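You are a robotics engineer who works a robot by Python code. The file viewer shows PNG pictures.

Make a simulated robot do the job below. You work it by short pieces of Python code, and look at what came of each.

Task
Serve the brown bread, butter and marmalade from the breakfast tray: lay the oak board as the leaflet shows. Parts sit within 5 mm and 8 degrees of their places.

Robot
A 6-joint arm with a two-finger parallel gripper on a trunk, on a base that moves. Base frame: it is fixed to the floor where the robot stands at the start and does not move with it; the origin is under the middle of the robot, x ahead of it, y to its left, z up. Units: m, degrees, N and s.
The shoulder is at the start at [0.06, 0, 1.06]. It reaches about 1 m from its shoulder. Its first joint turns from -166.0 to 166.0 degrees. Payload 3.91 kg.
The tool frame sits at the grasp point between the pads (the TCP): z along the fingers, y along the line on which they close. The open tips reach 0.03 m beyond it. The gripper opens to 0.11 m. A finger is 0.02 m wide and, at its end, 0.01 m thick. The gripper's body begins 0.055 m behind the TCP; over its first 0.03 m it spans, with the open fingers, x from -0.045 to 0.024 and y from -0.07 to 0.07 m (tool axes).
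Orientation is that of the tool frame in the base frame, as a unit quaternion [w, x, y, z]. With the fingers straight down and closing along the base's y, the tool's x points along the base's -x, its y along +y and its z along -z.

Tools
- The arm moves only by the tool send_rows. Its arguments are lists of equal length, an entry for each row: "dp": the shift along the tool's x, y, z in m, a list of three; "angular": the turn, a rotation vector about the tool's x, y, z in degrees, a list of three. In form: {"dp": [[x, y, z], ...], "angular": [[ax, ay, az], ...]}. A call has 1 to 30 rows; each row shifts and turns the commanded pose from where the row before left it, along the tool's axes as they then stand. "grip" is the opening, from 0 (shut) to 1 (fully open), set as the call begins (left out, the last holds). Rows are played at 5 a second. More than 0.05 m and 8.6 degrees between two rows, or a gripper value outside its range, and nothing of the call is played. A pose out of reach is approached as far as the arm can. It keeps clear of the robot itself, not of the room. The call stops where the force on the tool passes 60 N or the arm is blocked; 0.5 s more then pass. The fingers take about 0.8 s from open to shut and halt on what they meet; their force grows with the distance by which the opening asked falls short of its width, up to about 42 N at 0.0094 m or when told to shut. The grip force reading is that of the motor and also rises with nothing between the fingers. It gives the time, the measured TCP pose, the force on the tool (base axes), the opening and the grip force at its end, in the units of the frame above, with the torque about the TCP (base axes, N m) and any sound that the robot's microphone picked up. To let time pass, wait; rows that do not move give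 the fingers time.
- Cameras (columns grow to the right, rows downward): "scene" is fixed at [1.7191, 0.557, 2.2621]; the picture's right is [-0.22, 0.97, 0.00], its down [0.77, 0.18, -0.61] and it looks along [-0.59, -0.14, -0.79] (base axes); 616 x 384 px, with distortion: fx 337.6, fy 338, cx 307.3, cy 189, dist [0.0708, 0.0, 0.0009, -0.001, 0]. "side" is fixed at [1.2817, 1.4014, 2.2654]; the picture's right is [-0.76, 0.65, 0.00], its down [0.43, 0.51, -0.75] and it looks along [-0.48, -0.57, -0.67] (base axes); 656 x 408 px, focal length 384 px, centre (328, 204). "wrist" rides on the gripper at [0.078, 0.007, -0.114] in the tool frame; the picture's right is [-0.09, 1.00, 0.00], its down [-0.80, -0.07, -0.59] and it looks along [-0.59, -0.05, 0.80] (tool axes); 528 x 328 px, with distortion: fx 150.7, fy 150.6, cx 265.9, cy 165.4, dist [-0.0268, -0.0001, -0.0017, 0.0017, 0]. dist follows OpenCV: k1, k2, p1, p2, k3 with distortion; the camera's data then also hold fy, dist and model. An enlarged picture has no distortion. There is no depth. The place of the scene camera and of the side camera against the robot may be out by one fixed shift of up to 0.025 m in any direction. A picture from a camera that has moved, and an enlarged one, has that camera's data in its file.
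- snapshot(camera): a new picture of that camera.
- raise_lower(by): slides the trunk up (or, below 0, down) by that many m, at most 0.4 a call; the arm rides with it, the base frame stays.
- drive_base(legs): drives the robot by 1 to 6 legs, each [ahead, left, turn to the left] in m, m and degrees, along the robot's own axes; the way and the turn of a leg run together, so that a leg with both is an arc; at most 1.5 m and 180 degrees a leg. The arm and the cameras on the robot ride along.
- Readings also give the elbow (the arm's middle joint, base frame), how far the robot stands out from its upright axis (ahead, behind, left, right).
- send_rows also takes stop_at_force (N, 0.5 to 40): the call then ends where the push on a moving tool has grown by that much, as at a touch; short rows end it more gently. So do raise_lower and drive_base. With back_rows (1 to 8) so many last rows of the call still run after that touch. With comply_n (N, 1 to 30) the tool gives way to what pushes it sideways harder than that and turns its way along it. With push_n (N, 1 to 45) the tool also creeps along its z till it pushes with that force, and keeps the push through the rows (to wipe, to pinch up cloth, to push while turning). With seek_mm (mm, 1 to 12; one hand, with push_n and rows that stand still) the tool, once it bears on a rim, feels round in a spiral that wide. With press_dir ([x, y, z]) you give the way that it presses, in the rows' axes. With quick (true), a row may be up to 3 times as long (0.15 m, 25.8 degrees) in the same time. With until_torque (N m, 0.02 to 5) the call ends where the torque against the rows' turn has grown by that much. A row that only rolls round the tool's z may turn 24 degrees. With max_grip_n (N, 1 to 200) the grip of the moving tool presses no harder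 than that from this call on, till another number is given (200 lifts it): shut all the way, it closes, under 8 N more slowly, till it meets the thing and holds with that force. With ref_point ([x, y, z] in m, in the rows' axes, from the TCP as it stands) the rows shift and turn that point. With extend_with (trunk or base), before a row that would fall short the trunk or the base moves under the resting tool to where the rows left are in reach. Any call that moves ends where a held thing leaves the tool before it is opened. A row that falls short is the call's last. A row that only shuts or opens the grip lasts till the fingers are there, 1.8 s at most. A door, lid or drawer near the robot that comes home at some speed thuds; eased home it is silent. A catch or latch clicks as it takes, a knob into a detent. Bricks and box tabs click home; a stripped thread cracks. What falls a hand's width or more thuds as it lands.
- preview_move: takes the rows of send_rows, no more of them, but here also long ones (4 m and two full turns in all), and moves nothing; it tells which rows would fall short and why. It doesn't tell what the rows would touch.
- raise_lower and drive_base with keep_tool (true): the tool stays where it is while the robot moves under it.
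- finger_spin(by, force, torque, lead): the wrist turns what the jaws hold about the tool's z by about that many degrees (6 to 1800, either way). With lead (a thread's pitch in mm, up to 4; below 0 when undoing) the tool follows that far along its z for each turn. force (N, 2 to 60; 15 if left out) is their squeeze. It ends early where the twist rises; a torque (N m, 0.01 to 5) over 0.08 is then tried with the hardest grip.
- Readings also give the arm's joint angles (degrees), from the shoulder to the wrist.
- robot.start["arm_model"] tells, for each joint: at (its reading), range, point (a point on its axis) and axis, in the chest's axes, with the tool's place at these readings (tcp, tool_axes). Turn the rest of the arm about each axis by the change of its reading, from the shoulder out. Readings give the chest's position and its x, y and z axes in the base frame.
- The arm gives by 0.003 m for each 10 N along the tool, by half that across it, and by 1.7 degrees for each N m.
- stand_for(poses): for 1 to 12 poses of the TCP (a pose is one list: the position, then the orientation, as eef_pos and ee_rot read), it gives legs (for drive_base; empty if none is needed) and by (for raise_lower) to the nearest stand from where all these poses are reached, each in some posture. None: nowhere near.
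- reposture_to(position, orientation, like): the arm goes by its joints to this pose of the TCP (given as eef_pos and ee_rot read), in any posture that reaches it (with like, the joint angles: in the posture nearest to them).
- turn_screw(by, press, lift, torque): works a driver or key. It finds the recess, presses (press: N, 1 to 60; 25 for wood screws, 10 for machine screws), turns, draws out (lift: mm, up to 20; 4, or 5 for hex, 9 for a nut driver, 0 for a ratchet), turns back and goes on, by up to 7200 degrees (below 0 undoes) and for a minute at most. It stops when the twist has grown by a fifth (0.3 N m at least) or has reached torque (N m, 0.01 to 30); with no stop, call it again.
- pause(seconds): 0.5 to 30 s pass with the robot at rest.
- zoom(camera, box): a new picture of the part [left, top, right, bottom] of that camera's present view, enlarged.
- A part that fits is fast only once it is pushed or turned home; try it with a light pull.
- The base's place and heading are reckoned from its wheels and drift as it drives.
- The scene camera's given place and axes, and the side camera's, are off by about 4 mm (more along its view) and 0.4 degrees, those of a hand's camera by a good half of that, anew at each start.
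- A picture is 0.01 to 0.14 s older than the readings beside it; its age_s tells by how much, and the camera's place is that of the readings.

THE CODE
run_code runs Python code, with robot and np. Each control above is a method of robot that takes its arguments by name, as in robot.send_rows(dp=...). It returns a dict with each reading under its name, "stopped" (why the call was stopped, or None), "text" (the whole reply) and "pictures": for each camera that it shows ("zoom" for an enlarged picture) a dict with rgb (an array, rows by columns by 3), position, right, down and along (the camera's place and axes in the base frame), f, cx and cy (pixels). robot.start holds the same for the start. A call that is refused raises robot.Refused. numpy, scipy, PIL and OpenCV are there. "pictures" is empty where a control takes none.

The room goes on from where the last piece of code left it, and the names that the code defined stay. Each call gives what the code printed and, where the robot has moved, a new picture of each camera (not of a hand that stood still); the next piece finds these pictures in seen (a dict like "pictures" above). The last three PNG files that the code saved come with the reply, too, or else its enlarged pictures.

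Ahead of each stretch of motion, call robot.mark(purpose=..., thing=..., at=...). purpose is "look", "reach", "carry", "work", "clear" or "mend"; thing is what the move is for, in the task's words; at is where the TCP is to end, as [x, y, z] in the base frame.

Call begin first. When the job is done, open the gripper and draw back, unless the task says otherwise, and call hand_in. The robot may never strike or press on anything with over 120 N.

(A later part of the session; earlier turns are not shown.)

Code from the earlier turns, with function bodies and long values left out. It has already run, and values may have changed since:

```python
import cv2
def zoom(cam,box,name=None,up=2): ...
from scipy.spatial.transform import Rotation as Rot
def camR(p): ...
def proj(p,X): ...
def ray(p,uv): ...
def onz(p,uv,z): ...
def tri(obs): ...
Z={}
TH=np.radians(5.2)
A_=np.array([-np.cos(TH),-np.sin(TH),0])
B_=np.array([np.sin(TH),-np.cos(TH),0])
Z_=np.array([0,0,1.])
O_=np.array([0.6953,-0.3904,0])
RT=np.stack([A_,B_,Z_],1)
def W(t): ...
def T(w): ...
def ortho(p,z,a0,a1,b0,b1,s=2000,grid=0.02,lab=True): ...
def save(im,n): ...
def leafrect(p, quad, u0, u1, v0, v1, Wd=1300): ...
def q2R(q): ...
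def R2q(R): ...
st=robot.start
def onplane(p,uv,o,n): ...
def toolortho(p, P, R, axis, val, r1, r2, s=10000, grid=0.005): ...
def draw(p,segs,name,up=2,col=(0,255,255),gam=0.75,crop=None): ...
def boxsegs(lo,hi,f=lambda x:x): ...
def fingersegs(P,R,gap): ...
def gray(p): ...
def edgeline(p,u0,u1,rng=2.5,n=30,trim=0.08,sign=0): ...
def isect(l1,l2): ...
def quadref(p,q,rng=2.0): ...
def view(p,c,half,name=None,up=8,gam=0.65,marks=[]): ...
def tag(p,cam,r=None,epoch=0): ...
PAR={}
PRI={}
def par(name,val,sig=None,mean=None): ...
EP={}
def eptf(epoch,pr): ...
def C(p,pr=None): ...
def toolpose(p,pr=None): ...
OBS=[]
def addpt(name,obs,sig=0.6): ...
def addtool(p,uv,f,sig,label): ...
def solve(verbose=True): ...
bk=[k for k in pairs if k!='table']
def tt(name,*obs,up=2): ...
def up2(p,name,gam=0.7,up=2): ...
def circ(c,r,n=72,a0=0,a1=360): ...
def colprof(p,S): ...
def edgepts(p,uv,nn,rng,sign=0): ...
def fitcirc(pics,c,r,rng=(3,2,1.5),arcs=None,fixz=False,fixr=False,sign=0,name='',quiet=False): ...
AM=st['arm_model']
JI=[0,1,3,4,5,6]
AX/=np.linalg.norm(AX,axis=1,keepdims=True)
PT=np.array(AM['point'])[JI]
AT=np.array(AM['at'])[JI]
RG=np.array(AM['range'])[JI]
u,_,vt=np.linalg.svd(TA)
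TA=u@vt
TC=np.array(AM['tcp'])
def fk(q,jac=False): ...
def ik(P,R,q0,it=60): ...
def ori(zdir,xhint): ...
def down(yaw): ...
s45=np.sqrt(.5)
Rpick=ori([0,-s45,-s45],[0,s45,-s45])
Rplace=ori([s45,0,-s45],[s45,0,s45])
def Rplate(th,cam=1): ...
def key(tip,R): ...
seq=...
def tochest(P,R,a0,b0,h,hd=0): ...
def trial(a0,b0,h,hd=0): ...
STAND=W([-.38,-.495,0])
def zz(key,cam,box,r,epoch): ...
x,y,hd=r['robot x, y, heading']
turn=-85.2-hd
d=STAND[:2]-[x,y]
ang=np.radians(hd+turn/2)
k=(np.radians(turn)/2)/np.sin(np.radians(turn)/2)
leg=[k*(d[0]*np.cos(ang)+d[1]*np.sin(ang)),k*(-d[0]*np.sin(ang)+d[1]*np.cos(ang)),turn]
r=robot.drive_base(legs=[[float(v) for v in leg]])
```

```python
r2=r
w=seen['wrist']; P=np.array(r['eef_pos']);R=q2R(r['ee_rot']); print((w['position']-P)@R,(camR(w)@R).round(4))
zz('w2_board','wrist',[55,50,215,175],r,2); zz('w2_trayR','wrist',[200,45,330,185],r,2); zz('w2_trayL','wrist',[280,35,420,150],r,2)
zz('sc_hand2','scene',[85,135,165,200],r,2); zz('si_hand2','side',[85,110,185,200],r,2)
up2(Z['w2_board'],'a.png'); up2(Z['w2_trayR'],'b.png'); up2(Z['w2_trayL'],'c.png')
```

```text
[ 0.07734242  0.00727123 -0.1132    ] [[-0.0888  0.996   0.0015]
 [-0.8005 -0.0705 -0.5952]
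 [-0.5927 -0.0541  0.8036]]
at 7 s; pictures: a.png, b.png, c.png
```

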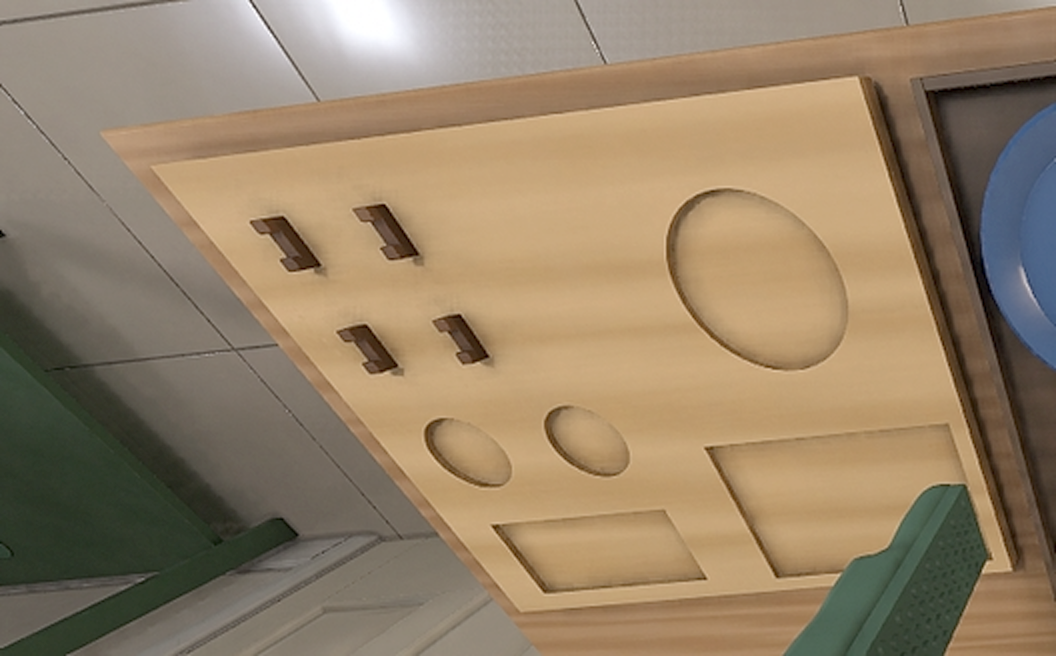

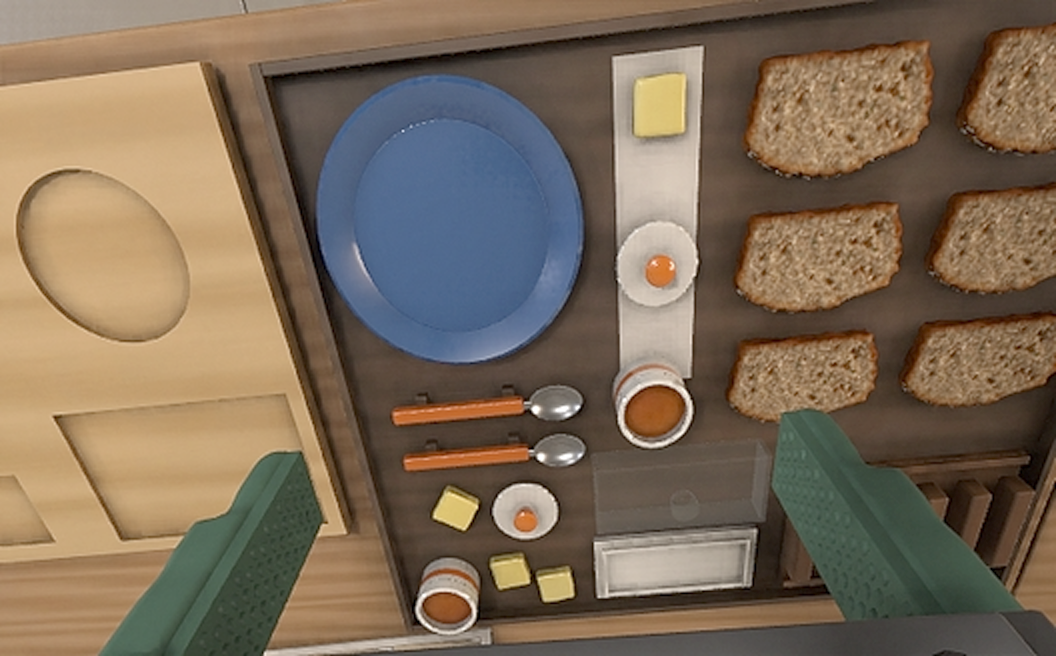

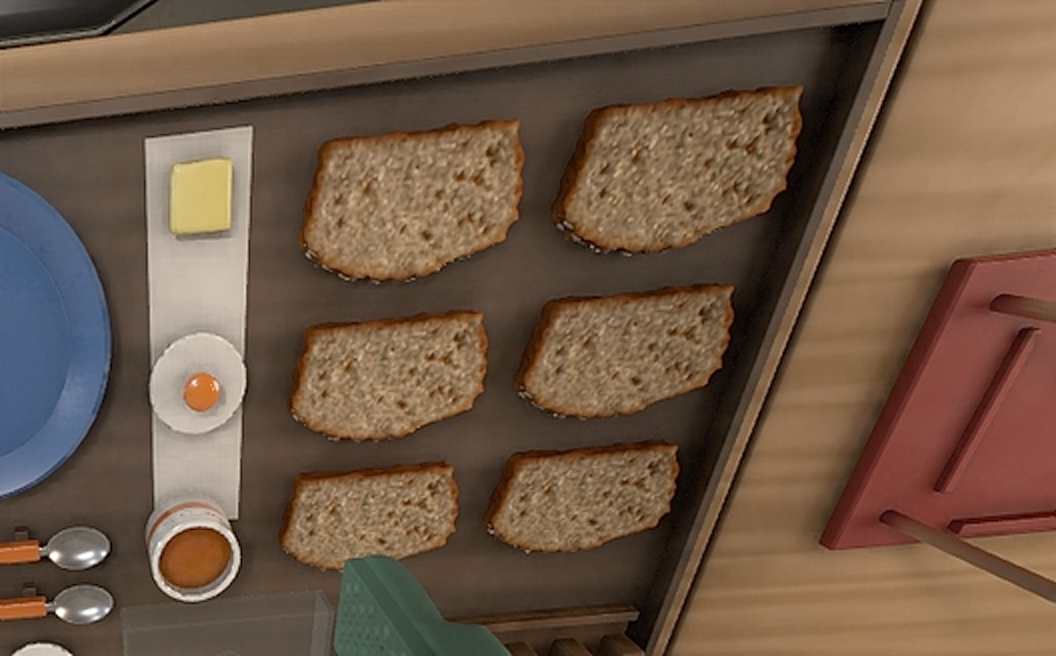

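```python
MOUNT=[]
def logmount(w,r):
    P=np.array(r['eef_pos']);R=q2R(r['ee_rot']); MOUNT.append(((w['position']-P)@R,camR(w)@R))
for k in ('w0_board','w1_board','w2_board'):
    p=Z[k]; MOUNT.append(((p['position']-p['P'])@p['R'],camR(p)@p['R'])); print(p['position'],p['P'],MOUNT[-1][0].round(4))
M0R=Rot.from_matrix([m[1] for m in MOUNT]).mean().as_matrix(); print(M0R.round(4))
par('m0',[0.0777,0.007,-0.1137],0.0004); par('m0r',[0,0,0],0.0006)
def camtool(wp,pr=None):
    pr=PAR if pr is None else pr
    R=camR(wp).T@M0R@Rot.from_rotvec(pr['m0r']).as_matrix(); return np.asarray(wp['position'])-R@pr['m0'],R
for k,p in Z.items(): p['wp']=Z[['w0_board','w1_board','w2_board'][p['epoch']]]
def toolpose(p,pr=None):
    pr=PAR if pr is None else pr
    P,R=camtool(p['wp'],pr); Re,te=eptf(p['epoch'],pr); return Re@P+te,Re@R
# world := frame of the readings at the stand (epoch 2)
EP[0]=np.array([0.,0,0]); EP[1]=np.array([0.49,0.14,0])
par('ep0',np.zeros(6),np.array([.02,.02,.0005,.0004,.0004,.02])); par('ep1',np.zeros(6),np.array([.02,.02,.0005,.0004,.0004,.02]))
PRI['shift']=(np.zeros(3),np.ones(3)*0.02)
o=[]
wb2={'bBL':(1005,571),'bFL':(858,76),'bFR':(150,168),'bBR':(521,612),'rFL':(947,423),'rFR':(704,448),'rBR':(777,577),'dBL':(707,579),'dFL':(665,510),'dFR':(492,525),'dBR':(543,593)}
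p=Z['w2_board']
q2,e=quadref(p,np.array([wb2[k] for k in ['dBL','dFL','dFR','dBR']])/2,1.5)
for k,u in zip(['dBL','dFL','dFR','dBR'],q2): wb2[k]=u*2
q2,e=quadref(p,np.array([wb2[k] for k in ['bBL','bFL','bFR','bBR']])/2,1.2); print(q2*2,e)
for k,u in zip(['bBL','bFL','bFR','bBR'],q2): wb2[k]=u*2
for k,u in wb2.items(): addpt(k,[(p,np.array(u)/2)],0.6)
s=solve()
def showb():
    for k in bk: print(k,(T(PAR[k])*1000).round(1),end='; ')
showb()
up2(Z['w1_board'],'a.png'); up2(Z['sc_hand2'],'b.png')
save(ortho(C(Z['w2_trayR']),0.868,-0.62,-0.2,-0.16,0.28,s=2600),'c.png')
```

```text
[ 3.6050e-01 -3.0000e-04  1.3135e+00] [ 0.4376 -0.0073  1.2019] [ 0.0771  0.0068 -0.1116]
[0.8376 0.0499 1.3152] [0.9117 0.0241 1.2003] [ 0.0782  0.0066 -0.1149]
[ 1.0773 -0.2245  1.3138] [ 1.0809 -0.3021  1.2006] [ 0.0773  0.0073 -0.1132]
[[-8.760e-02  9.962e-01  2.000e-04]
 [-8.005e-01 -7.030e-02 -5.952e-01]
 [-5.929e-01 -5.230e-02  8.036e-01]]
[[1005.83847982  571.2300237 ]
 [ 859.98403229   75.8832441 ]
 [ 149.4852165   165.55537484]
 [ 520.75636538  612.30126042]] [np.float64(0.5), np.float64(0.04), np.float64(0.02), np.float64(0.06)]
shift [-18.86   8.9  -12.69] +- [8.02 9.99 8.94]
scene_t [8.2  9.7  0.41] +- [5.73 6.   3.4 ]
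scene_r [ 1.3  23.26 35.5 ] +- [2.4  3.12 3.66]
side_t [-10.71  -8.5   -0.9 ] +- [6.49 5.99 3.41]
side_r [-3.49 25.18 28.72] +- [2.03 3.28 3.05]
wrist_t [ 0.14 -0.2  -1.74] +- [0.63 0.65 0.74]
wrist_r [ -0.15  11.74 -11.1 ] +- [1.92 2.95 2.8 ]
padw [9.41] +- [0.15]
tipz [30.13] +- [0.67]
m0 [  77.74    7.02 -113.74] +- [0.39 0.39 0.39]
m0r [-0.27 -0.    0.35] +- [0.61 0.6  0.64]
ep0 [ 10.5  -52.11  -0.47   0.18   0.22  61.28] +- [4.4  3.94 0.53 0.41 0.41 3.16]
ep1 [0. 0. 0. 0. 0. 0.] +- [20.  20.   0.5  0.4  0.4 20. ]
rms 1.18 [('wrist', 'tip+', [0.4, 3.8], np.float64(2.5)), ('wrist', 'bBL', [2.8, 0.5], np.float64(4.7))]
bBL [-231.2  161.3  868.9]; bFL [-220.3 -137.4  868.9]; bFR [ 169.3 -121.4  868.9]; bBR [156.7 176.8 868.9]; rBL [-219.7  151.3  868.8]; rFL [-215.6   44.8  868.9]; rFR [-49.   52.3 868.8]; rBR [-53.1 158.1 868.7]; dBL [ -1.6 156.5 868.8]; dFL [6.000e-01 9.620e+01 8.688e+02]; dFR [130.9 101.5 868.9]; dBR [128.5 161.8 868.9];
at 7 s; pictures: a.png, b.png, c.png
```

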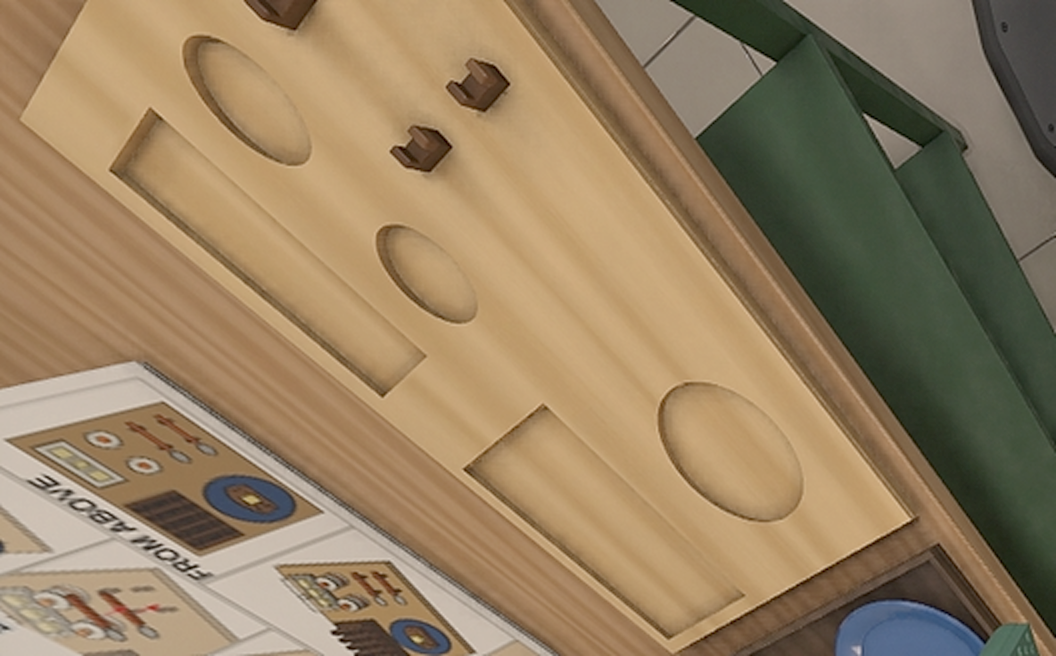

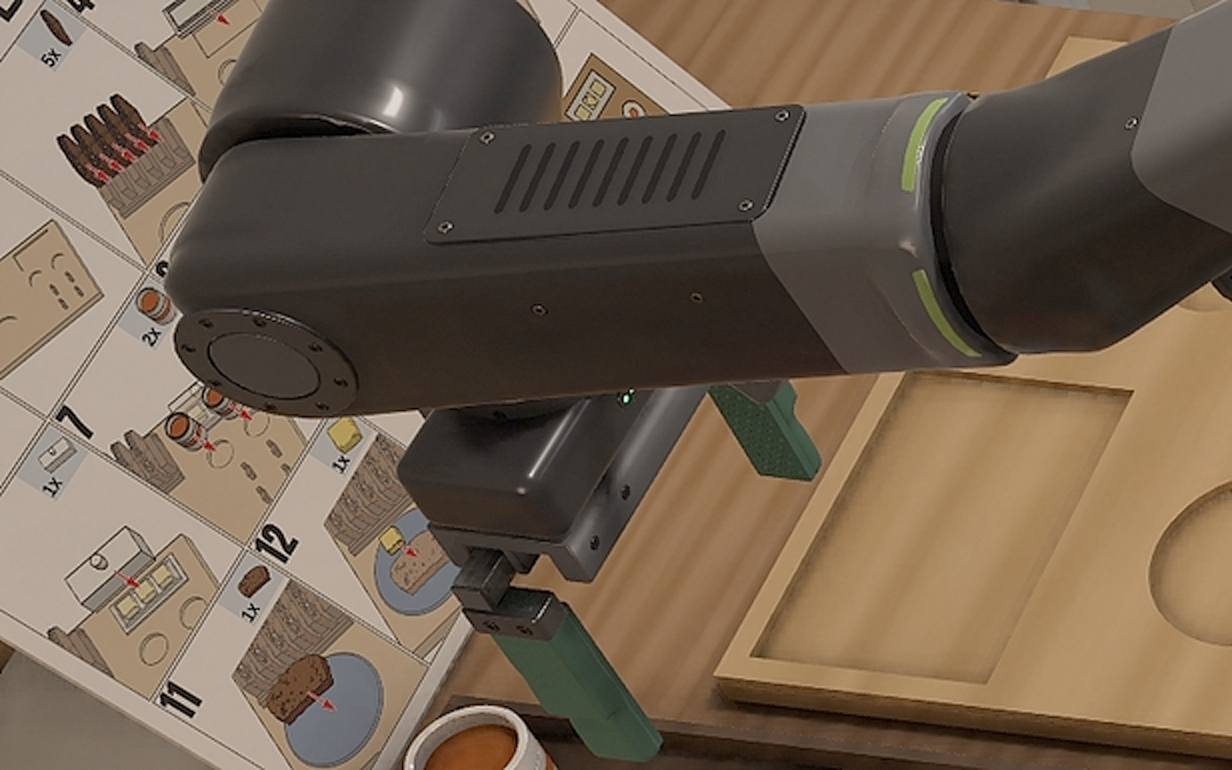

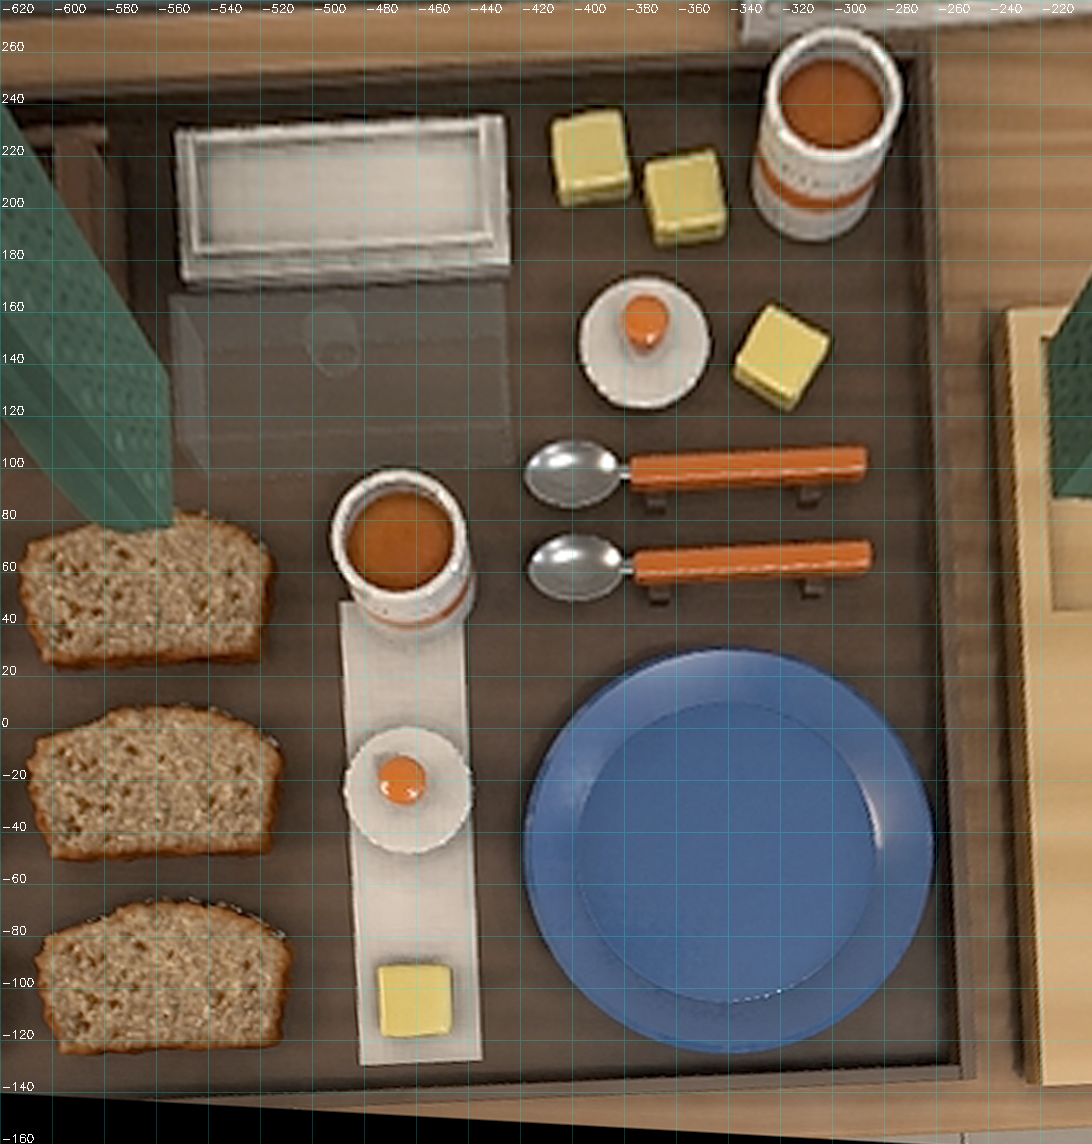

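```python
for k in ('m0','m0r','ep0'): PAR.pop(k,None); PRI.pop(k,None)
EP.clear(); EP[1]=np.array([0.49,0.14,0]); EP[2]=np.array([1.029,0.132,0])
for e in (1,2): par('ep%d'%e,np.zeros(6),np.array([.04,.04,.0005,.0005,.0005,.06]))
PAR['ep2'][:]=[0.0,0.0,0,0,0,-0.05]
for k in ('shift','scene_t','scene_r','side_t','side_r','wrist_t','wrist_r'): PAR[k][:]=0
PRI['shift']=(np.zeros(3),np.ones(3)*0.013)
M0T=np.array([0.0777,0.007,-0.1137])
SHOT={}
def newshot(name,wp,P,R,epoch,gap,free=True):
    Rc=camR(wp).T@M0R; Pc=np.asarray(wp['position'])-Rc@M0T
    SHOT[name]=dict(P=(P+Pc)/2,R=Rot.from_matrix([R,Rc]).mean().as_matrix(),epoch=epoch,gap=gap,d=np.zeros(6))
    if free: par('pose_'+name,np.zeros(6),np.array([.0006]*3+[.001]*3))
def shotpose(name,pr=None):
    pr=PAR if pr is None else pr
    s=SHOT[name]; d=pr.get('pose_'+name,s['d']); Re,te=eptf(s['epoch'],pr)
    return Re@(s['P']+d[:3])+te, Re@Rot.from_rotvec(d[3:]).as_matrix()@s['R']
def toolpose(p,pr=None): return shotpose(p['shot'],pr)
def C(p,pr=None):
    pr=PAR if pr is None else pr
    q=dict(p); c=p['cam']
    if c=='wrist':
        P,Rt=shotpose(p['shot'],pr); R=M0R@Rt.T; pos=P+Rt@M0T
        pos=pos+pr['wrist_t']@R; R=Rot.from_rotvec(pr['wrist_r']).as_matrix()@R
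    else:
        pos=np.asarray(p['position'],float)+pr['shift']+pr[c+'_t']; R=Rot.from_rotvec(pr[c+'_r']).as_matrix()@camR(p)
    q['position']=pos; q['right'],q['down'],q['along']=R; q['_R']=R
    return q
def camR(p):
    if '_R' in p: return p['_R']
    R=np.array([p['right'],p['down'],p['along']],float); u,s,vt=np.linalg.svd(R); return u@vt
for e,k in enumerate(('w0_board','w1_board','w2_board')): newshot('s%d'%e,Z[k],Z[k]['P'],Z[k]['R'],e,0.11)
for k,p in Z.items(): p['shot']='s%d'%p['epoch']
OBS[:]=[o for o in OBS if not(o[0] is Z['w2_board'] and o[4]=='bBL')]
p=Z['w1_board']
wb1={'bBL':(668,653),'bFL':(914,517),'bBR':(19,119),'rFL':(746,595),'rFR':(544,403),'rBR':(463,469),'rBL':(669,638),'dBL':(384,396),'dFL':(426,355),'dFR':(150,107),'dBR':(109,169)}
for ks in (['dBL','dFL','dFR','dBR'],['rBL','rFL','rFR','rBR']):
    q2,e=quadref(p,np.array([wb1[k] for k in ks])/2,1.2)
    for k,u in zip(ks,q2): wb1[k]=u*2
for k,u in wb1.items(): addpt(k,[(p,np.array(u)/2)],0.6)
gf=0.055
addtool(Z['sc_hand2'],(759/2,475/2),lambda pr:[-pr['padw'][0],-gf,pr['tipz'][0]],0.8,'f-')
addtool(Z['sc_hand2'],(810/2,480/2),lambda pr:[pr['padw'][0],-gf,pr['tipz'][0]],0.8,'f+')
addpt('napFR',[(Z['sc_mid'],(1069/2,559/2)),(Z['w2_trayL'],(145/2,139/2)),(Z['w2_trayR'],(612/2,56/2))])
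addpt('napFL',[(Z['sc_mid'],(1023/2,668/2)),(Z['w2_trayL'],(253/2,126/2)),(Z['w2_trayR'],(704/2,45/2))])
addpt('napBL',[(Z['sc_mid'],(570/2,609/2)),(Z['si_mid'],(416/2,588/2)),(Z['w2_trayL'],(238/2,519/2))])
addpt('knob1',[(Z['sc_mid'],(764/2,547/2)),(Z['si_mid'],(550/2,609/2)),(Z['w2_trayL'],(201.5/2,392/2))],0.8)
addpt('dishBL',[(Z['sc_rack'],(565/2,103/2)),(Z['si_rack'],(719/2,215/2))],0.8)
addpt('trayBL',[(Z['sc_rack'],(173/2,653/2)),(Z['si_rack'],(139/2,443/2))],0.8)
addpt('trayFR',[(Z['sc_board'],(738/2,706/2)),(Z['si_board'],(395/2,729/2)),(Z['w2_board'],(910/2,78/2))],1.5)
s=solve(); s=solve(); showb()
for k in ('napFR','napFL','napBL','knob1','trayFR','trayBL'): print(k,(T(PAR[k])*1000).round(1))
```

```text
shift [ -1.12  -2.55 -10.69] +- [10.41  8.42  7.16]
scene_t [ 0.29  5.81 -3.29] +- [3.43 4.49 3.49]
scene_r [ 2.88 10.29  8.77] +- [1.76 2.72 2.7 ]
side_t [-0.56 -7.15 -2.83] +- [3.44 5.   3.45]
side_r [-0.58  7.89  5.47] +- [1.74 2.57 2.29]
wrist_t [-2.13  0.76 -3.26] +- [0.34 0.67 0.89]
wrist_r [ 0.33 -1.46  2.3 ] +- [1.48 1.94 1.87]
padw [9.42] +- [0.13]
tipz [28.64] +- [1.05]
ep1 [ 9.28 -5.99  0.2  -0.14 -0.   -1.71] +- [10.65  6.89  0.49  0.5   0.5   4.25]
ep2 [ 11.96  -2.93   0.67  -0.19  -0.19 -51.99] +- [10.5   7.11  0.61  0.5   0.5   3.55]
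rms 1.68 [('scene', 'trayFR', [-4.0, -2.5], np.float64(3.1)), ('wrist', 'bFR', [-2.6, 0.1], np.float64(4.4)), ('scene', 'f+', [1.5, -3.5], np.float64(3.8)), ('wrist', 'bBL', [1.9, 0.4], np.float64(3.2)), ('wrist', 'bFL', [-0.6, 1.8], np.float64(3.2))]
shift [ 5.05 -8.06 -8.79] +- [6.15 6.25 6.39]
scene_t [-2.16  1.26 -0.17] +- [3.5  3.42 3.18]
scene_r [ 2.52 -0.94  0.87] +- [1.68 2.29 2.22]
side_t [ 2.7  -2.03 -0.62] +- [3.54 3.6  3.19]
side_r [ 0.21 -2.56  0.16] +- [1.71 2.14 1.91]
wrist_t [-1.77  0.26 -2.06] +- [0.31 0.49 0.63]
wrist_r [-2.7   0.66 -0.28] +- [1.45 1.75 1.71]
padw [9.41] +- [0.12]
tipz [30.18] +- [0.68]
ep1 [  4.17   1.84   0.03   0.08  -0.02 -14.17] +- [2.87 1.92 0.48 0.49 0.5  3.48]
ep2 [ 4.060e+00 -3.720e+00  3.200e-01 -6.000e-02 -4.000e-02 -6.319e+01] +- [3.17 2.1  0.5  0.49 0.49 2.76]
rms 0.61 [('scene', 'trayFR', [-3.7, -2.6], np.float64(3.0)), ('wrist', 'bFR', [-1.4, 0.0], np.float64(2.4)), ('scene', 'f+', [0.1, -2.9], np.float64(2.9)), ('wrist', 'bBL', [2.1, 0.5], np.float64(3.5)), ('wrist', 'bFL', [-1.1, 1.1], np.float64(2.6))]
bBL [-198.   157.1  867.6]; bFL [-199.7 -143.3  867.6]; bFR [ 189.8 -145.   867.8]; bBR [190.7 154.5 867.8]; rBL [-187.   145.7  867.6]; rFL [-187.4   39.2  867.7]; rFR [-20.9  38.8 867.6]; rBR [-20.3 145.  867.5]; dBL [ 31.  141.  867.6]; dFL [ 30.6  80.5 867.6]; dFR [161.   80.  867.7]; dBR [161.4 140.5 867.7]; napFR [-415.9 -122.8  857.3]
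napFL [-464.2 -122.7  857.4]
napBL [-463.3   61.2  856.6]
knob1 [-438.4  -16.7  880.6]
trayFR [-225.6 -140.3  867.3]
trayBL [-722.9  262.3  868.9]
at 7 s; pictures: none, as the robot has not moved
```

```python
OBS[:]=[o for o in OBS if not(o[4]=='trayFR' or (o[0] is Z['w1_board'] and o[4] in('bBL',)) or (o[0] is Z['sc_hand2'] and o[4]=='f+'))]; PAR.pop('trayFR')
s=solve(); showb(); print()
# align table frame with the board
def realign():
    global TH,A_,B_,O_,RT
    pts=np.array([PAR[k] for k in ('bBL','bFL','bFR','bBR')]); 
    d=(PAR['bBR']-PAR['bBL'])+(PAR['bFR']-PAR['bFL']); e=(PAR['bBR']-PAR['bFR'])+(PAR['bBL']-PAR['bFL'])
    d=d+np.array([e[1],-e[0],0]); TH=np.arctan2(-d[1],-d[0])
    A_=np.array([-np.cos(TH),-np.sin(TH),0]); B_=np.array([np.sin(TH),-np.cos(TH),0]); O_=pts.mean(0)*[1,1,0]; RT=np.stack([A_,B_,Z_],1)
realign(); print(np.degrees(TH),O_); showb(); print()
for n,a,b in [('div6 FR',(727,165),(722,306)),('div6 BL',(529,177),(618,242)),('div1 FR',(488,584),(302,508)),('div1 BL',(279,597),(203,434))]: tt(n,('sc_rack',a),('si_rack',b))
from scipy.spatial.transform import Slerp
from scipy.interpolate import CubicSpline
def reading_T(r):
    Re,te=eptf(2,PAR); return T(Re@np.array(r['eef_pos'])+te), RT.T@Re@q2R(r['ee_rot'])
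def to_rep(Pt):
    Re,te=eptf(2,PAR); return [round(float(x),4) for x in Re.T@(W(Pt)-te)]
def shotT(name):
    P,R=shotpose(name); return T(P),RT.T@R
def tcp(tip,R): return np.array(tip,float)-0.03*R[:,2]
def tipof(P,R): return P+0.03*R[:,2]
def plan(start,wps,v=0.16,w=36.,blend=0.03,acc=0.35,minrows=2,vend=None):
    # wps: list of (P,R) in table frame; rounded polyline, eased timing; returns list of poses, one per row
    ps=[start]+list(wps); seg=[]
    for (p0,r0),(p1,r1) in zip(ps[:-1],ps[1:]):
        seg.append(max(np.linalg.norm(p1-p0),np.degrees(Rot.from_matrix(r0.T@r1).magnitude())/w*v,1e-6))
    S=np.concatenate([[0],np.cumsum(seg)]); L=S[-1]; n=2000; s=np.linspace(0,L,n)
    Pp=np.stack([np.interp(s,S,[p[0][i] for p in ps]) for i in range(3)],1)
    qs=Rot.from_matrix([p[1] for p in ps]); Qq=Slerp(S,qs)(np.clip(s,0,L)).as_quat()
    for i in range(1,n):
        if Qq[i]@Qq[i-1]<0: Qq[i]*=-1
    if len(wps)>1 and blend>0:
        k=max(1,min(int(blend/L*n),n//2-1))
        def sm(X):
            Xp=np.vstack([2*X[0]-X[k:0:-1],X,2*X[-1]-X[-2:-k-2:-1]]); ker=np.ones(2*k+1)/(2*k+1)
            return np.stack([np.convolve(Xp[:,i],ker,'valid') for i in range(X.shape[1])],1)
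        Pp=sm(Pp); Qq=sm(Qq)
    ta=v/acc; Tt=L/v+ta if L>v*ta else 2*np.sqrt(L/acc); N=max(minrows,int(np.ceil(Tt/0.2)))
    t=np.linspace(0,1,4001); fa=min(0.5,ta/Tt); vel=np.minimum(1,np.minimum(t,1-t)/fa); sv=np.cumsum(vel); sv/=sv[-1]
    out=[]
    for j in range(1,N+1):
        x=np.interp(j/N,t,sv)*L
        out.append((np.array([np.interp(x,s,Pp[:,i]) for i in range(3)]),Rot.from_quat([np.interp(x,s,Qq[:,i]) for i in range(4)]).as_matrix()))
    out[-1]=(np.array(ps[-1][0],float),ps[-1][1]); return out
def rows(start,poses):
    dp=[];an=[]; P,R=start
    for p,r in poses:
        dp.append([float(x) for x in R.T@(p-P)]); an.append([float(x) for x in np.degrees(Rot.from_matrix(R.T@r).as_rotvec())]); P,R=p,r
    return dp,an
def chestT():
    Re,te=eptf(2,PAR); return T(Re@np.array(LAST['chest position'])+te), RT.T@Re@np.array(LAST['chest axes']).T
def ikpath(poses,show=True):
    c,Rc=chestT(); u,_,vt=np.linalg.svd(Rc); Rc=u@vt; q=np.array(LAST['joint angles'])[JI]; Qs=[q]
    for p,r in poses:
        q,ok=ik(Rc.T@(p-c),Rc.T@r,q); Qs.append(q)
        if not ok: print('IK fail',p)
    Qs=np.array(Qs)
    if show: print('rows',len(poses),'end q',Qs[-1].round(0),'margin',np.minimum(Qs-RG[:,0],RG[:,1]-Qs).min(0).round(0),'max step',np.abs(np.diff(Qs,axis=0)).max(0).round(0))
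    return Qs
LAST=r2; CUR=shotT('s2'); NS=[3]; LOG=[]
def fmt(P,R):
    return 'tip %s  yaw %.2f tilt(a,b) %.2f %.2f'%((tipof(P,R)*1000).round(1),np.degrees(np.arctan2(R[1,1],R[0,1])),np.degrees(np.arctan2(R[0,2],-R[2,2])),np.degrees(np.arctan2(R[1,2],-R[2,2])))
def send(poses,**kw):
    global LAST,CUR
    for i in range(0,len(poses),30):
        ch=poses[i:i+30]; dp,an=rows(CUR,ch)
        r=robot.send_rows(dp=dp,angular=an,**kw); LAST=r; m=reading_T(r)
        extra=[l for l in r['text'].split('\n') if not l.startswith(('t:','eef_pos','ee_rot','ft_','finger_gap','grip_force','joint angles','elbow','trunk travel','robot x','stands out','chest'))]
        err=(m[0]-ch[-1][0])*1000; er=np.degrees(Rot.from_matrix(m[1]@ch[-1][1].T).as_rotvec()); LOG.append((ch[-1],m))
        Re,_=eptf(2,PAR)
        print('t',r['t'],fmt(*m),'| err',err.round(1),er.round(2),'| F',(RT.T@Re@np.array(r['ft_force'])).round(1),'gap',r['finger_gap'],'gf',r['grip_force'],'q',r['joint angles'],r['stopped'],extra)
        if r['stopped'] or np.linalg.norm(err)>6: CUR=m; return r
        CUR=ch[-1]
    return r
def mark(purpose,thing,P): robot.mark(purpose=purpose,thing=thing,at=to_rep(P))
def shot(free=False):
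    r=robot.snapshot(camera='wrist'); wp=r['pictures']['wrist']; n='s%d'%NS[0]; NS[0]+=1
    newshot(n,wp,np.array(LAST['eef_pos']),q2R(LAST['ee_rot']),2,LAST['finger_gap'],free); logmount(wp,LAST)
    wp['cam']='wrist'; wp['shot']=n; wp['epoch']=2; SHOT[n]['wp']=wp; SHOT[n]['cmd']=CUR; global CS; CS=n
    return wp
def zs(cam,box):
    p=zoom(cam,[int(round(b)) for b in box]); p['cam']=cam; p['shot']=CS; p['epoch']=2; return p
BASEPIC={c:tag(dict(st['pictures'][c]),c) for c in('scene','side')}
def zat(cam,ptsT,pad=6,minw=0):
    b=SHOT[CS]['wp'] if cam=='wrist' else BASEPIC[cam]; H,Wd=b['rgb'].shape[:2]
    uv=proj(C(b),W(np.atleast_2d(ptsT))); lo=uv.min(0)-pad; hi=uv.max(0)+pad; c=(lo+hi)/2; h=np.maximum((hi-lo)/2,[minw/2,minw/2*H/Wd])
    return zs(cam,[max(0,c[0]-h[0]),max(0,c[1]-h[1]),min(Wd,c[0]+h[0]),min(H,c[1]+h[1])])
print(fmt(*CUR))
Rg=down(-90); hover=(tcp([-.621,.190,.915],Rg),Rg)
ps=plan(CUR,[(tcp([-.61,.18,.98],Rg),Rg),hover],v=0.2,blend=0.05); ikpath(ps)
dp,an=rows(CUR,ps); print(robot.preview_move(dp=dp,angular=an)['text'])
```

```text
shift [ 5.5  -7.94 -7.36] +- [6.16 6.34 6.4 ]
scene_t [-1.94  1.11 -0.12] +- [3.48 3.41 3.18]
scene_r [ 2.84 -1.25  1.  ] +- [1.73 2.36 2.23]
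side_t [ 2.51 -1.86 -0.56] +- [3.52 3.58 3.19]
side_r [ 0.62 -2.61  0.26] +- [1.73 2.14 1.92]
wrist_t [-1.78  0.19 -2.04] +- [0.32 0.49 0.63]
wrist_r [-2.23  0.59 -0.19] +- [1.49 1.77 1.71]
padw [9.43] +- [0.13]
tipz [30.17] +- [0.68]
ep1 [ 5.120e+00  1.740e+00 -3.000e-02  9.000e-02  1.000e-02 -1.592e+01] +- [2.86 1.92 0.48 0.49 0.5  3.45]
ep2 [ 4.63e+00 -3.66e+00  3.20e-01 -7.00e-02 -1.00e-02 -6.36e+01] +- [3.18 2.15 0.5  0.49 0.49 2.79]
rms 0.51 [('wrist', 'bFR', [-1.4, 0.1], np.float64(2.3)), ('scene', 'f+', [0.0, -2.8], np.float64(2.8))]
bBL [-198.9  156.6  867.7]; bFL [-200.  -143.2  867.6]; bFR [ 189.6 -145.   867.8]; bBR [190.4 154.5 867.9]; rBL [-187.3  145.9  867.7]; rFL [-187.7   39.3  867.8]; rFR [-21.1  38.9 867.7]; rBR [-20.5 145.1 867.6]; dBL [ 30.8 141.1 867.7]; dFL [ 30.4  80.6 867.7]; dFR [160.7  80.  867.8]; dBR [161.1 140.5 867.7]; 
4.9563845557741315 [ 0.70054007 -0.39567712  0.        ]
bBL [-194.8  150.1  867.7]; bFL [-194.6 -149.8  867.6]; bFR [ 194.9 -149.9  867.8]; bBR [194.5 149.6 867.9]; rBL [-183.2  139.4  867.7]; rFL [-183.1   32.8  867.8]; rFR [-16.5  33.1 867.7]; rBR [-16.4 139.3 867.6]; dBL [ 34.9 135.5 867.7]; dFL [ 34.8  75.  867.7]; dFR [165.2  75.  867.8]; dBR [165.3 135.5 867.7]; 
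div6 FR [-537.8  153.2  884.4] [0. 0.]
div6 BL [-551.9  217.2  885.6] [0.2 0.2]
div1 FR [-689.   154.4  883.4] [0.7 0.7]
div1 BL [-702.1  217.9  885.4] [0.4 0.4]
tip [-363.5  -56.2 1171.2]  yaw 179.39 tilt(a,b) 0.04 -0.01
rows 15 end q [-28.  60.  51.  -0.  70.  27.] margin [136.  58.  49. 164.  31. 145.] max step [2. 5. 5. 0. 2. 2.]
every row is in reach
at 7 s; pictures: scene, wrist, side
```

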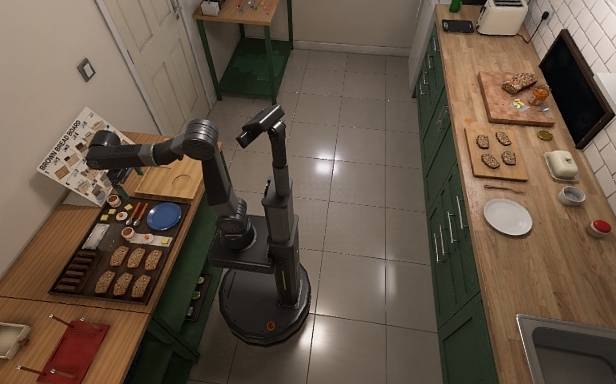

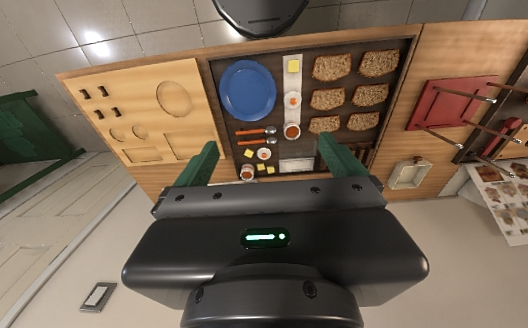

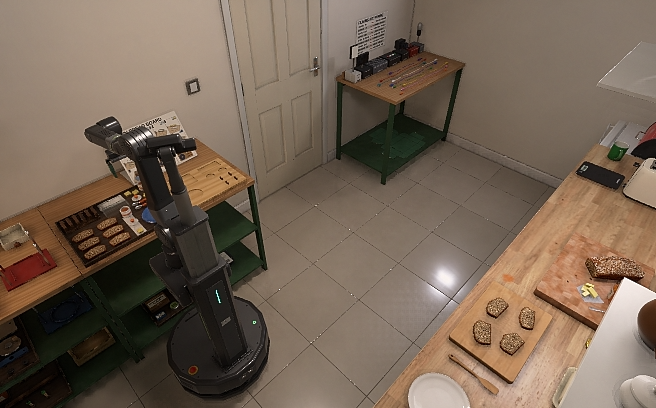

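```python
hover=(tcp([-.620,.1857,.912],Rg),Rg)
mark('reach','toast rack',tcp([-.620,.1857,.869],Rg))
ps=plan(CUR,[(tcp([-.605,.172,.97],Rg),Rg),hover],v=0.2,blend=0.05)
r=send(ps,grip=0.0505/0.11)
shot()
Z['w3_rack']=zat('wrist',[[-.71,.13,.86],[-.53,.13,.86],[-.71,.24,.89],[-.53,.24,.89]])
Z['w3_full']=SHOT[CS]['wp']
Z['sc3']=zat('scene',[[-.71,.13,.86],[-.53,.24,.93]],minw=90); Z['si3']=zat('side',[[-.71,.13,.86],[-.53,.24,.93]],minw=100)
def toolsegs(n=None,gap=None):
    P,R=shotpose(n or CS); g=SHOT[n or CS]['gap'] if gap is None else gap; f=lambda x:P+x@R.T; w=0.0094
    return boxsegs([-w,g/2,0.003],[w,g/2+.0093,.03],f)+boxsegs([-w,-g/2-.0093,0.003],[w,-g/2,.03],f)
def racksegs(c,zt,yaw=0):
    Rz=Rot.from_euler('z',yaw,degrees=True).as_matrix(); o=[]
    for i in range(6):
        x=(i-2.5)*0.0301; o.append(W(np.array([[x-.0065,-.032,0],[x+.0065,-.032,0],[x+.0065,.032,0],[x-.0065,.032,0],[x-.0065,-.032,0]])@Rz.T+[c[0],c[1],zt]))
    return o
sg=racksegs([-.6202,.1857],.8847)+toolsegs()
draw(C(Z['w3_rack']),sg,'a.png');draw(C(Z['sc3']),sg,'b.png');draw(C(Z['si3']),sg,'c.png')
print(fmt(*shotT(CS)))
```

```text
t 10.6 tip [-619.6  187.4  911.3]  yaw 179.84 tilt(a,b) -0.25 -0.06 | err [ 0.6  1.7 -0.7] [-0.06  0.25 -0.16] | F [ 0.9 -0.7 -0.4] gap 0.05 gf 0.0 q [-27.5, 59.1, 0.0, 51.8, 0.2, 68.9, 27.1] None ["joints allow a turn about the tool's z of: [140.0, -200.0]"]
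tip [-619.3  187.7  911.7]  yaw 179.80 tilt(a,b) -0.22 -0.05
at 11 s; pictures: scene, wrist, side, a.png, b.png, c.png
```

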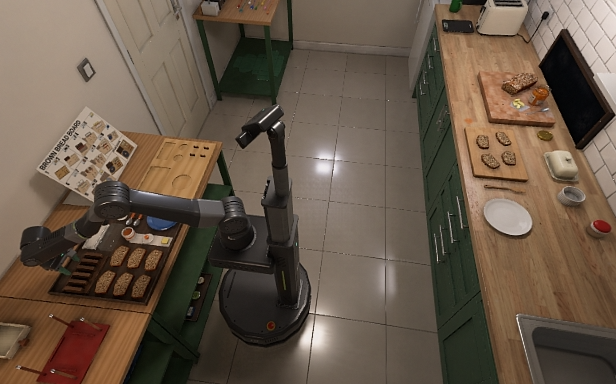

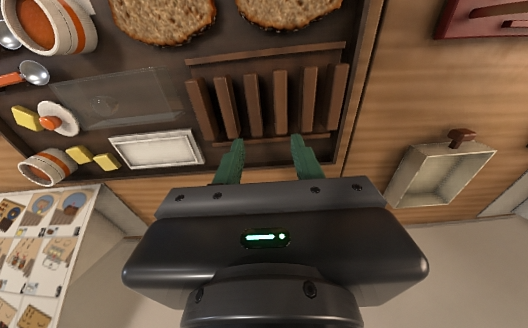

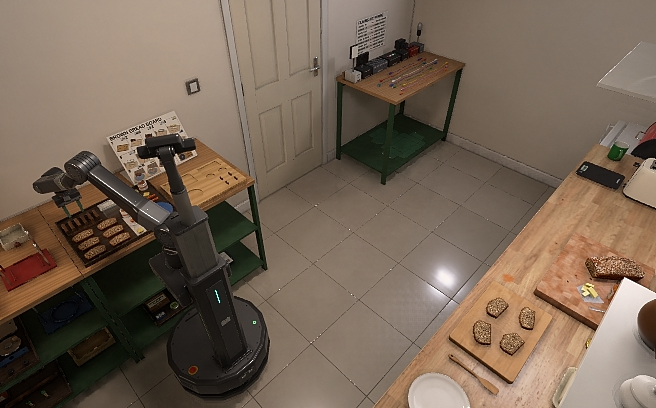

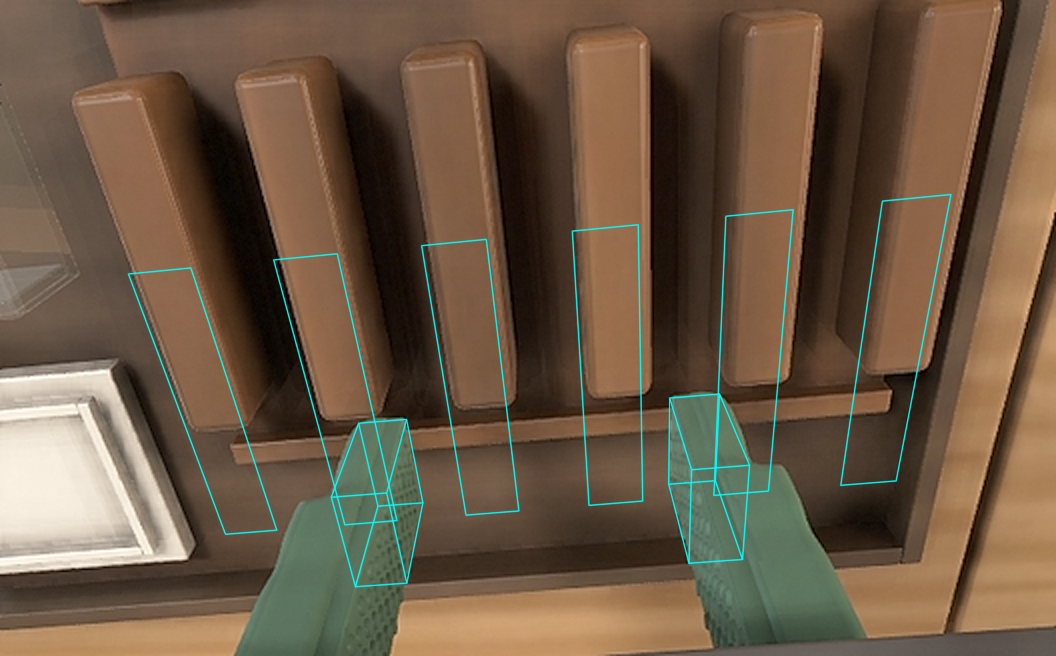

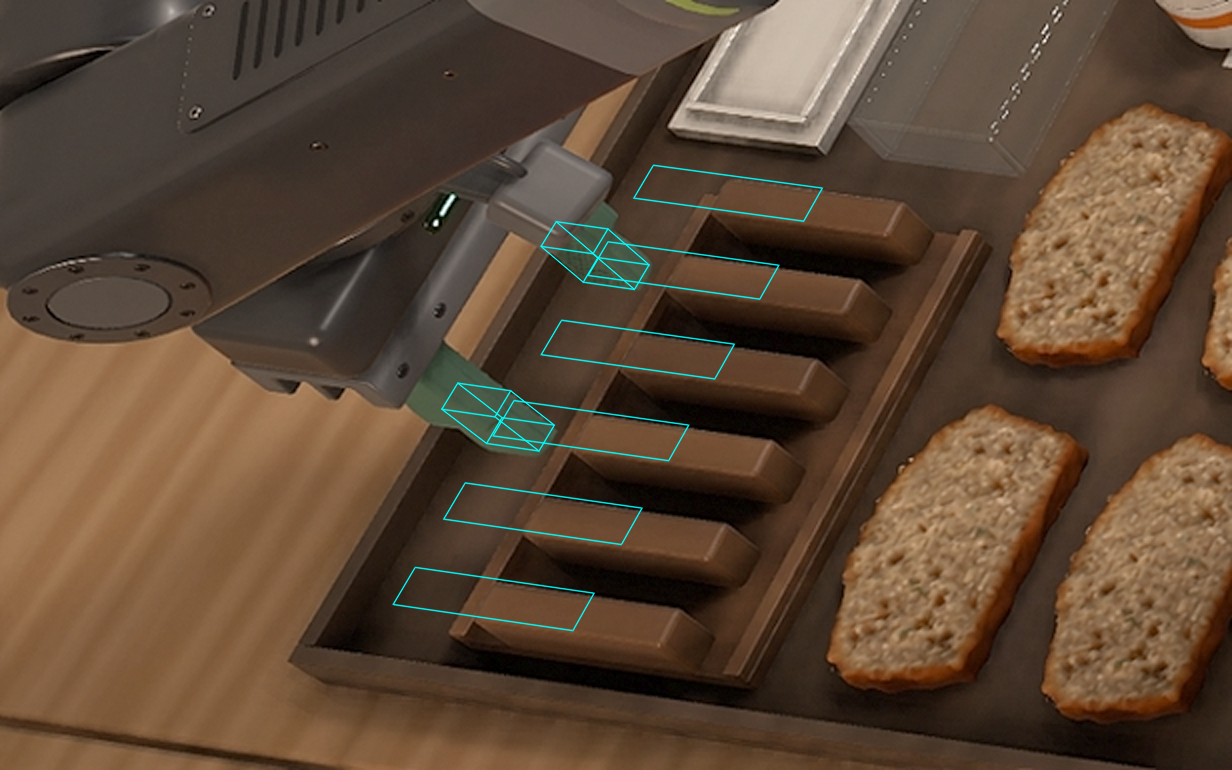

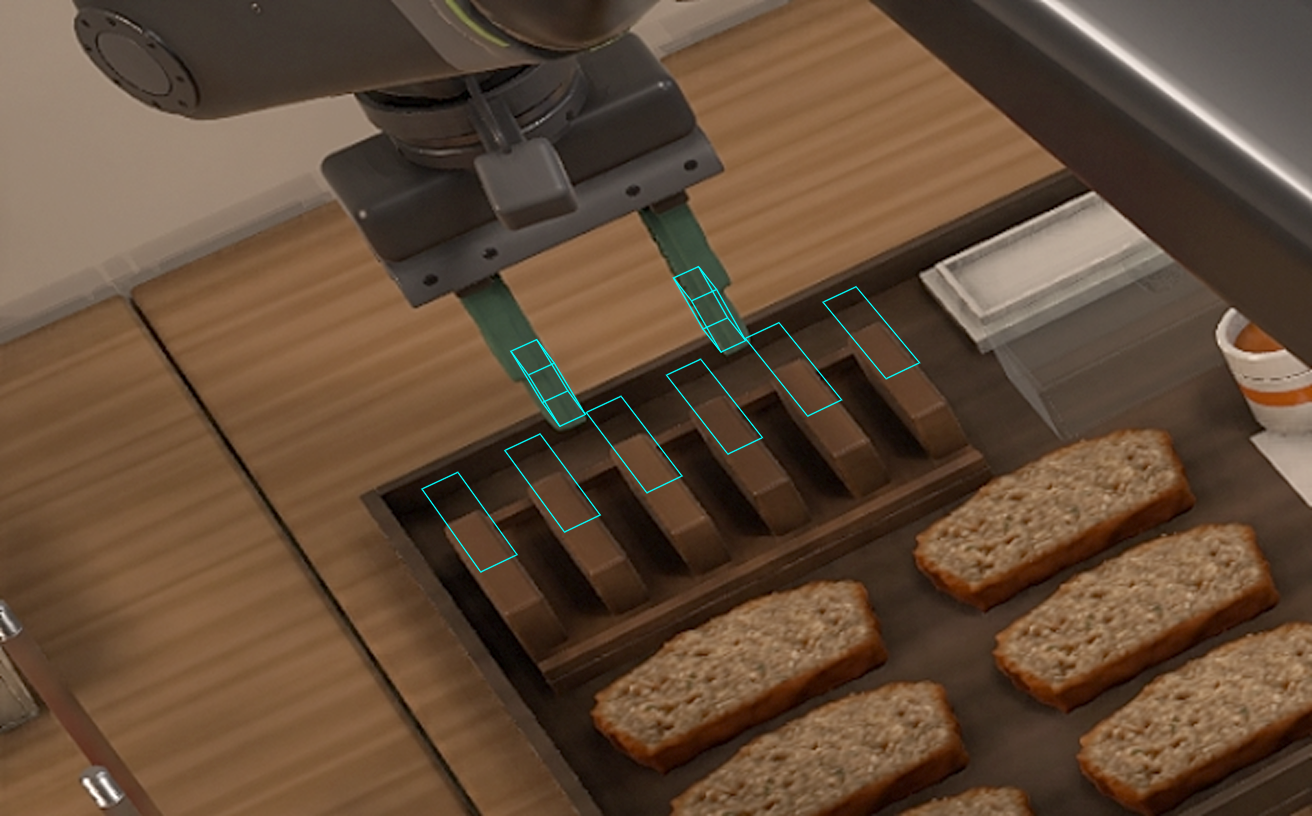

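```python
Z['w3_rack2']=zat('wrist',[[-.71,.09,.86],[-.53,.09,.86],[-.71,.22,.89],[-.53,.22,.89]])
save(ortho(C(Z['w3_rack2']),0.8847,-0.73,-0.51,0.09,0.23,s=6000,grid=0.01),'a.png')
Z['sc3_tray']=zs('scene',[40,185,200,315]); Z['si3_tray']=zs('side',[50,160,190,275])
def diffim(p,q):
    a=p['rgb'].astype(float); b=q['rgb'].astype(float); g=lambda x:(255*(x.mean(2)/255)**0.6)
    return cv2.resize(np.stack([g(a),g(b),g(b)],-1).clip(0,255).astype(np.uint8),None,fx=2,fy=2)
save(diffim(Z['sc_tray'],Z['sc3_tray']),'b.png')
Z['sc3_board']=zs('scene',[125,130,230,210]); save(diffim(Z['sc_board'],Z['sc3_board']),'c.png')
print(LAST['text'])
```

```text
t: 10.6
eef_pos: [1.3704, -0.5049, 0.9409]
ee_rot: [0.001, 0.653, 0.757, 0.002]
ft_force: [-1.0, 0.6, -0.4]
ft_torque: [-0.03, 0.02, -0.02]
finger_gap: 0.05
grip_force: 0.0
joint angles: [-27.5, 59.1, 0.0, 51.8, 0.2, 68.9, 27.1]
elbow: [1.2347, -0.2058, 1.3238]
joints allow a turn about the tool's z of: [140.0, -200.0]
trunk travel left (down, up): [-0.475, 0.065]
robot x, y, heading: [1.0289, 0.1319, -82.0]
stands out: [0.727, 0.28, 0.359, 0.28]
chest position: [1.0267, 0.1303, 1.0608]
chest axes: [[0.141, -0.99, -0.0017], [0.99, 0.141, -0.001], [0.0012, -0.0015, 1.0]]
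at 11 s; pictures: a.png, b.png, c.png
```

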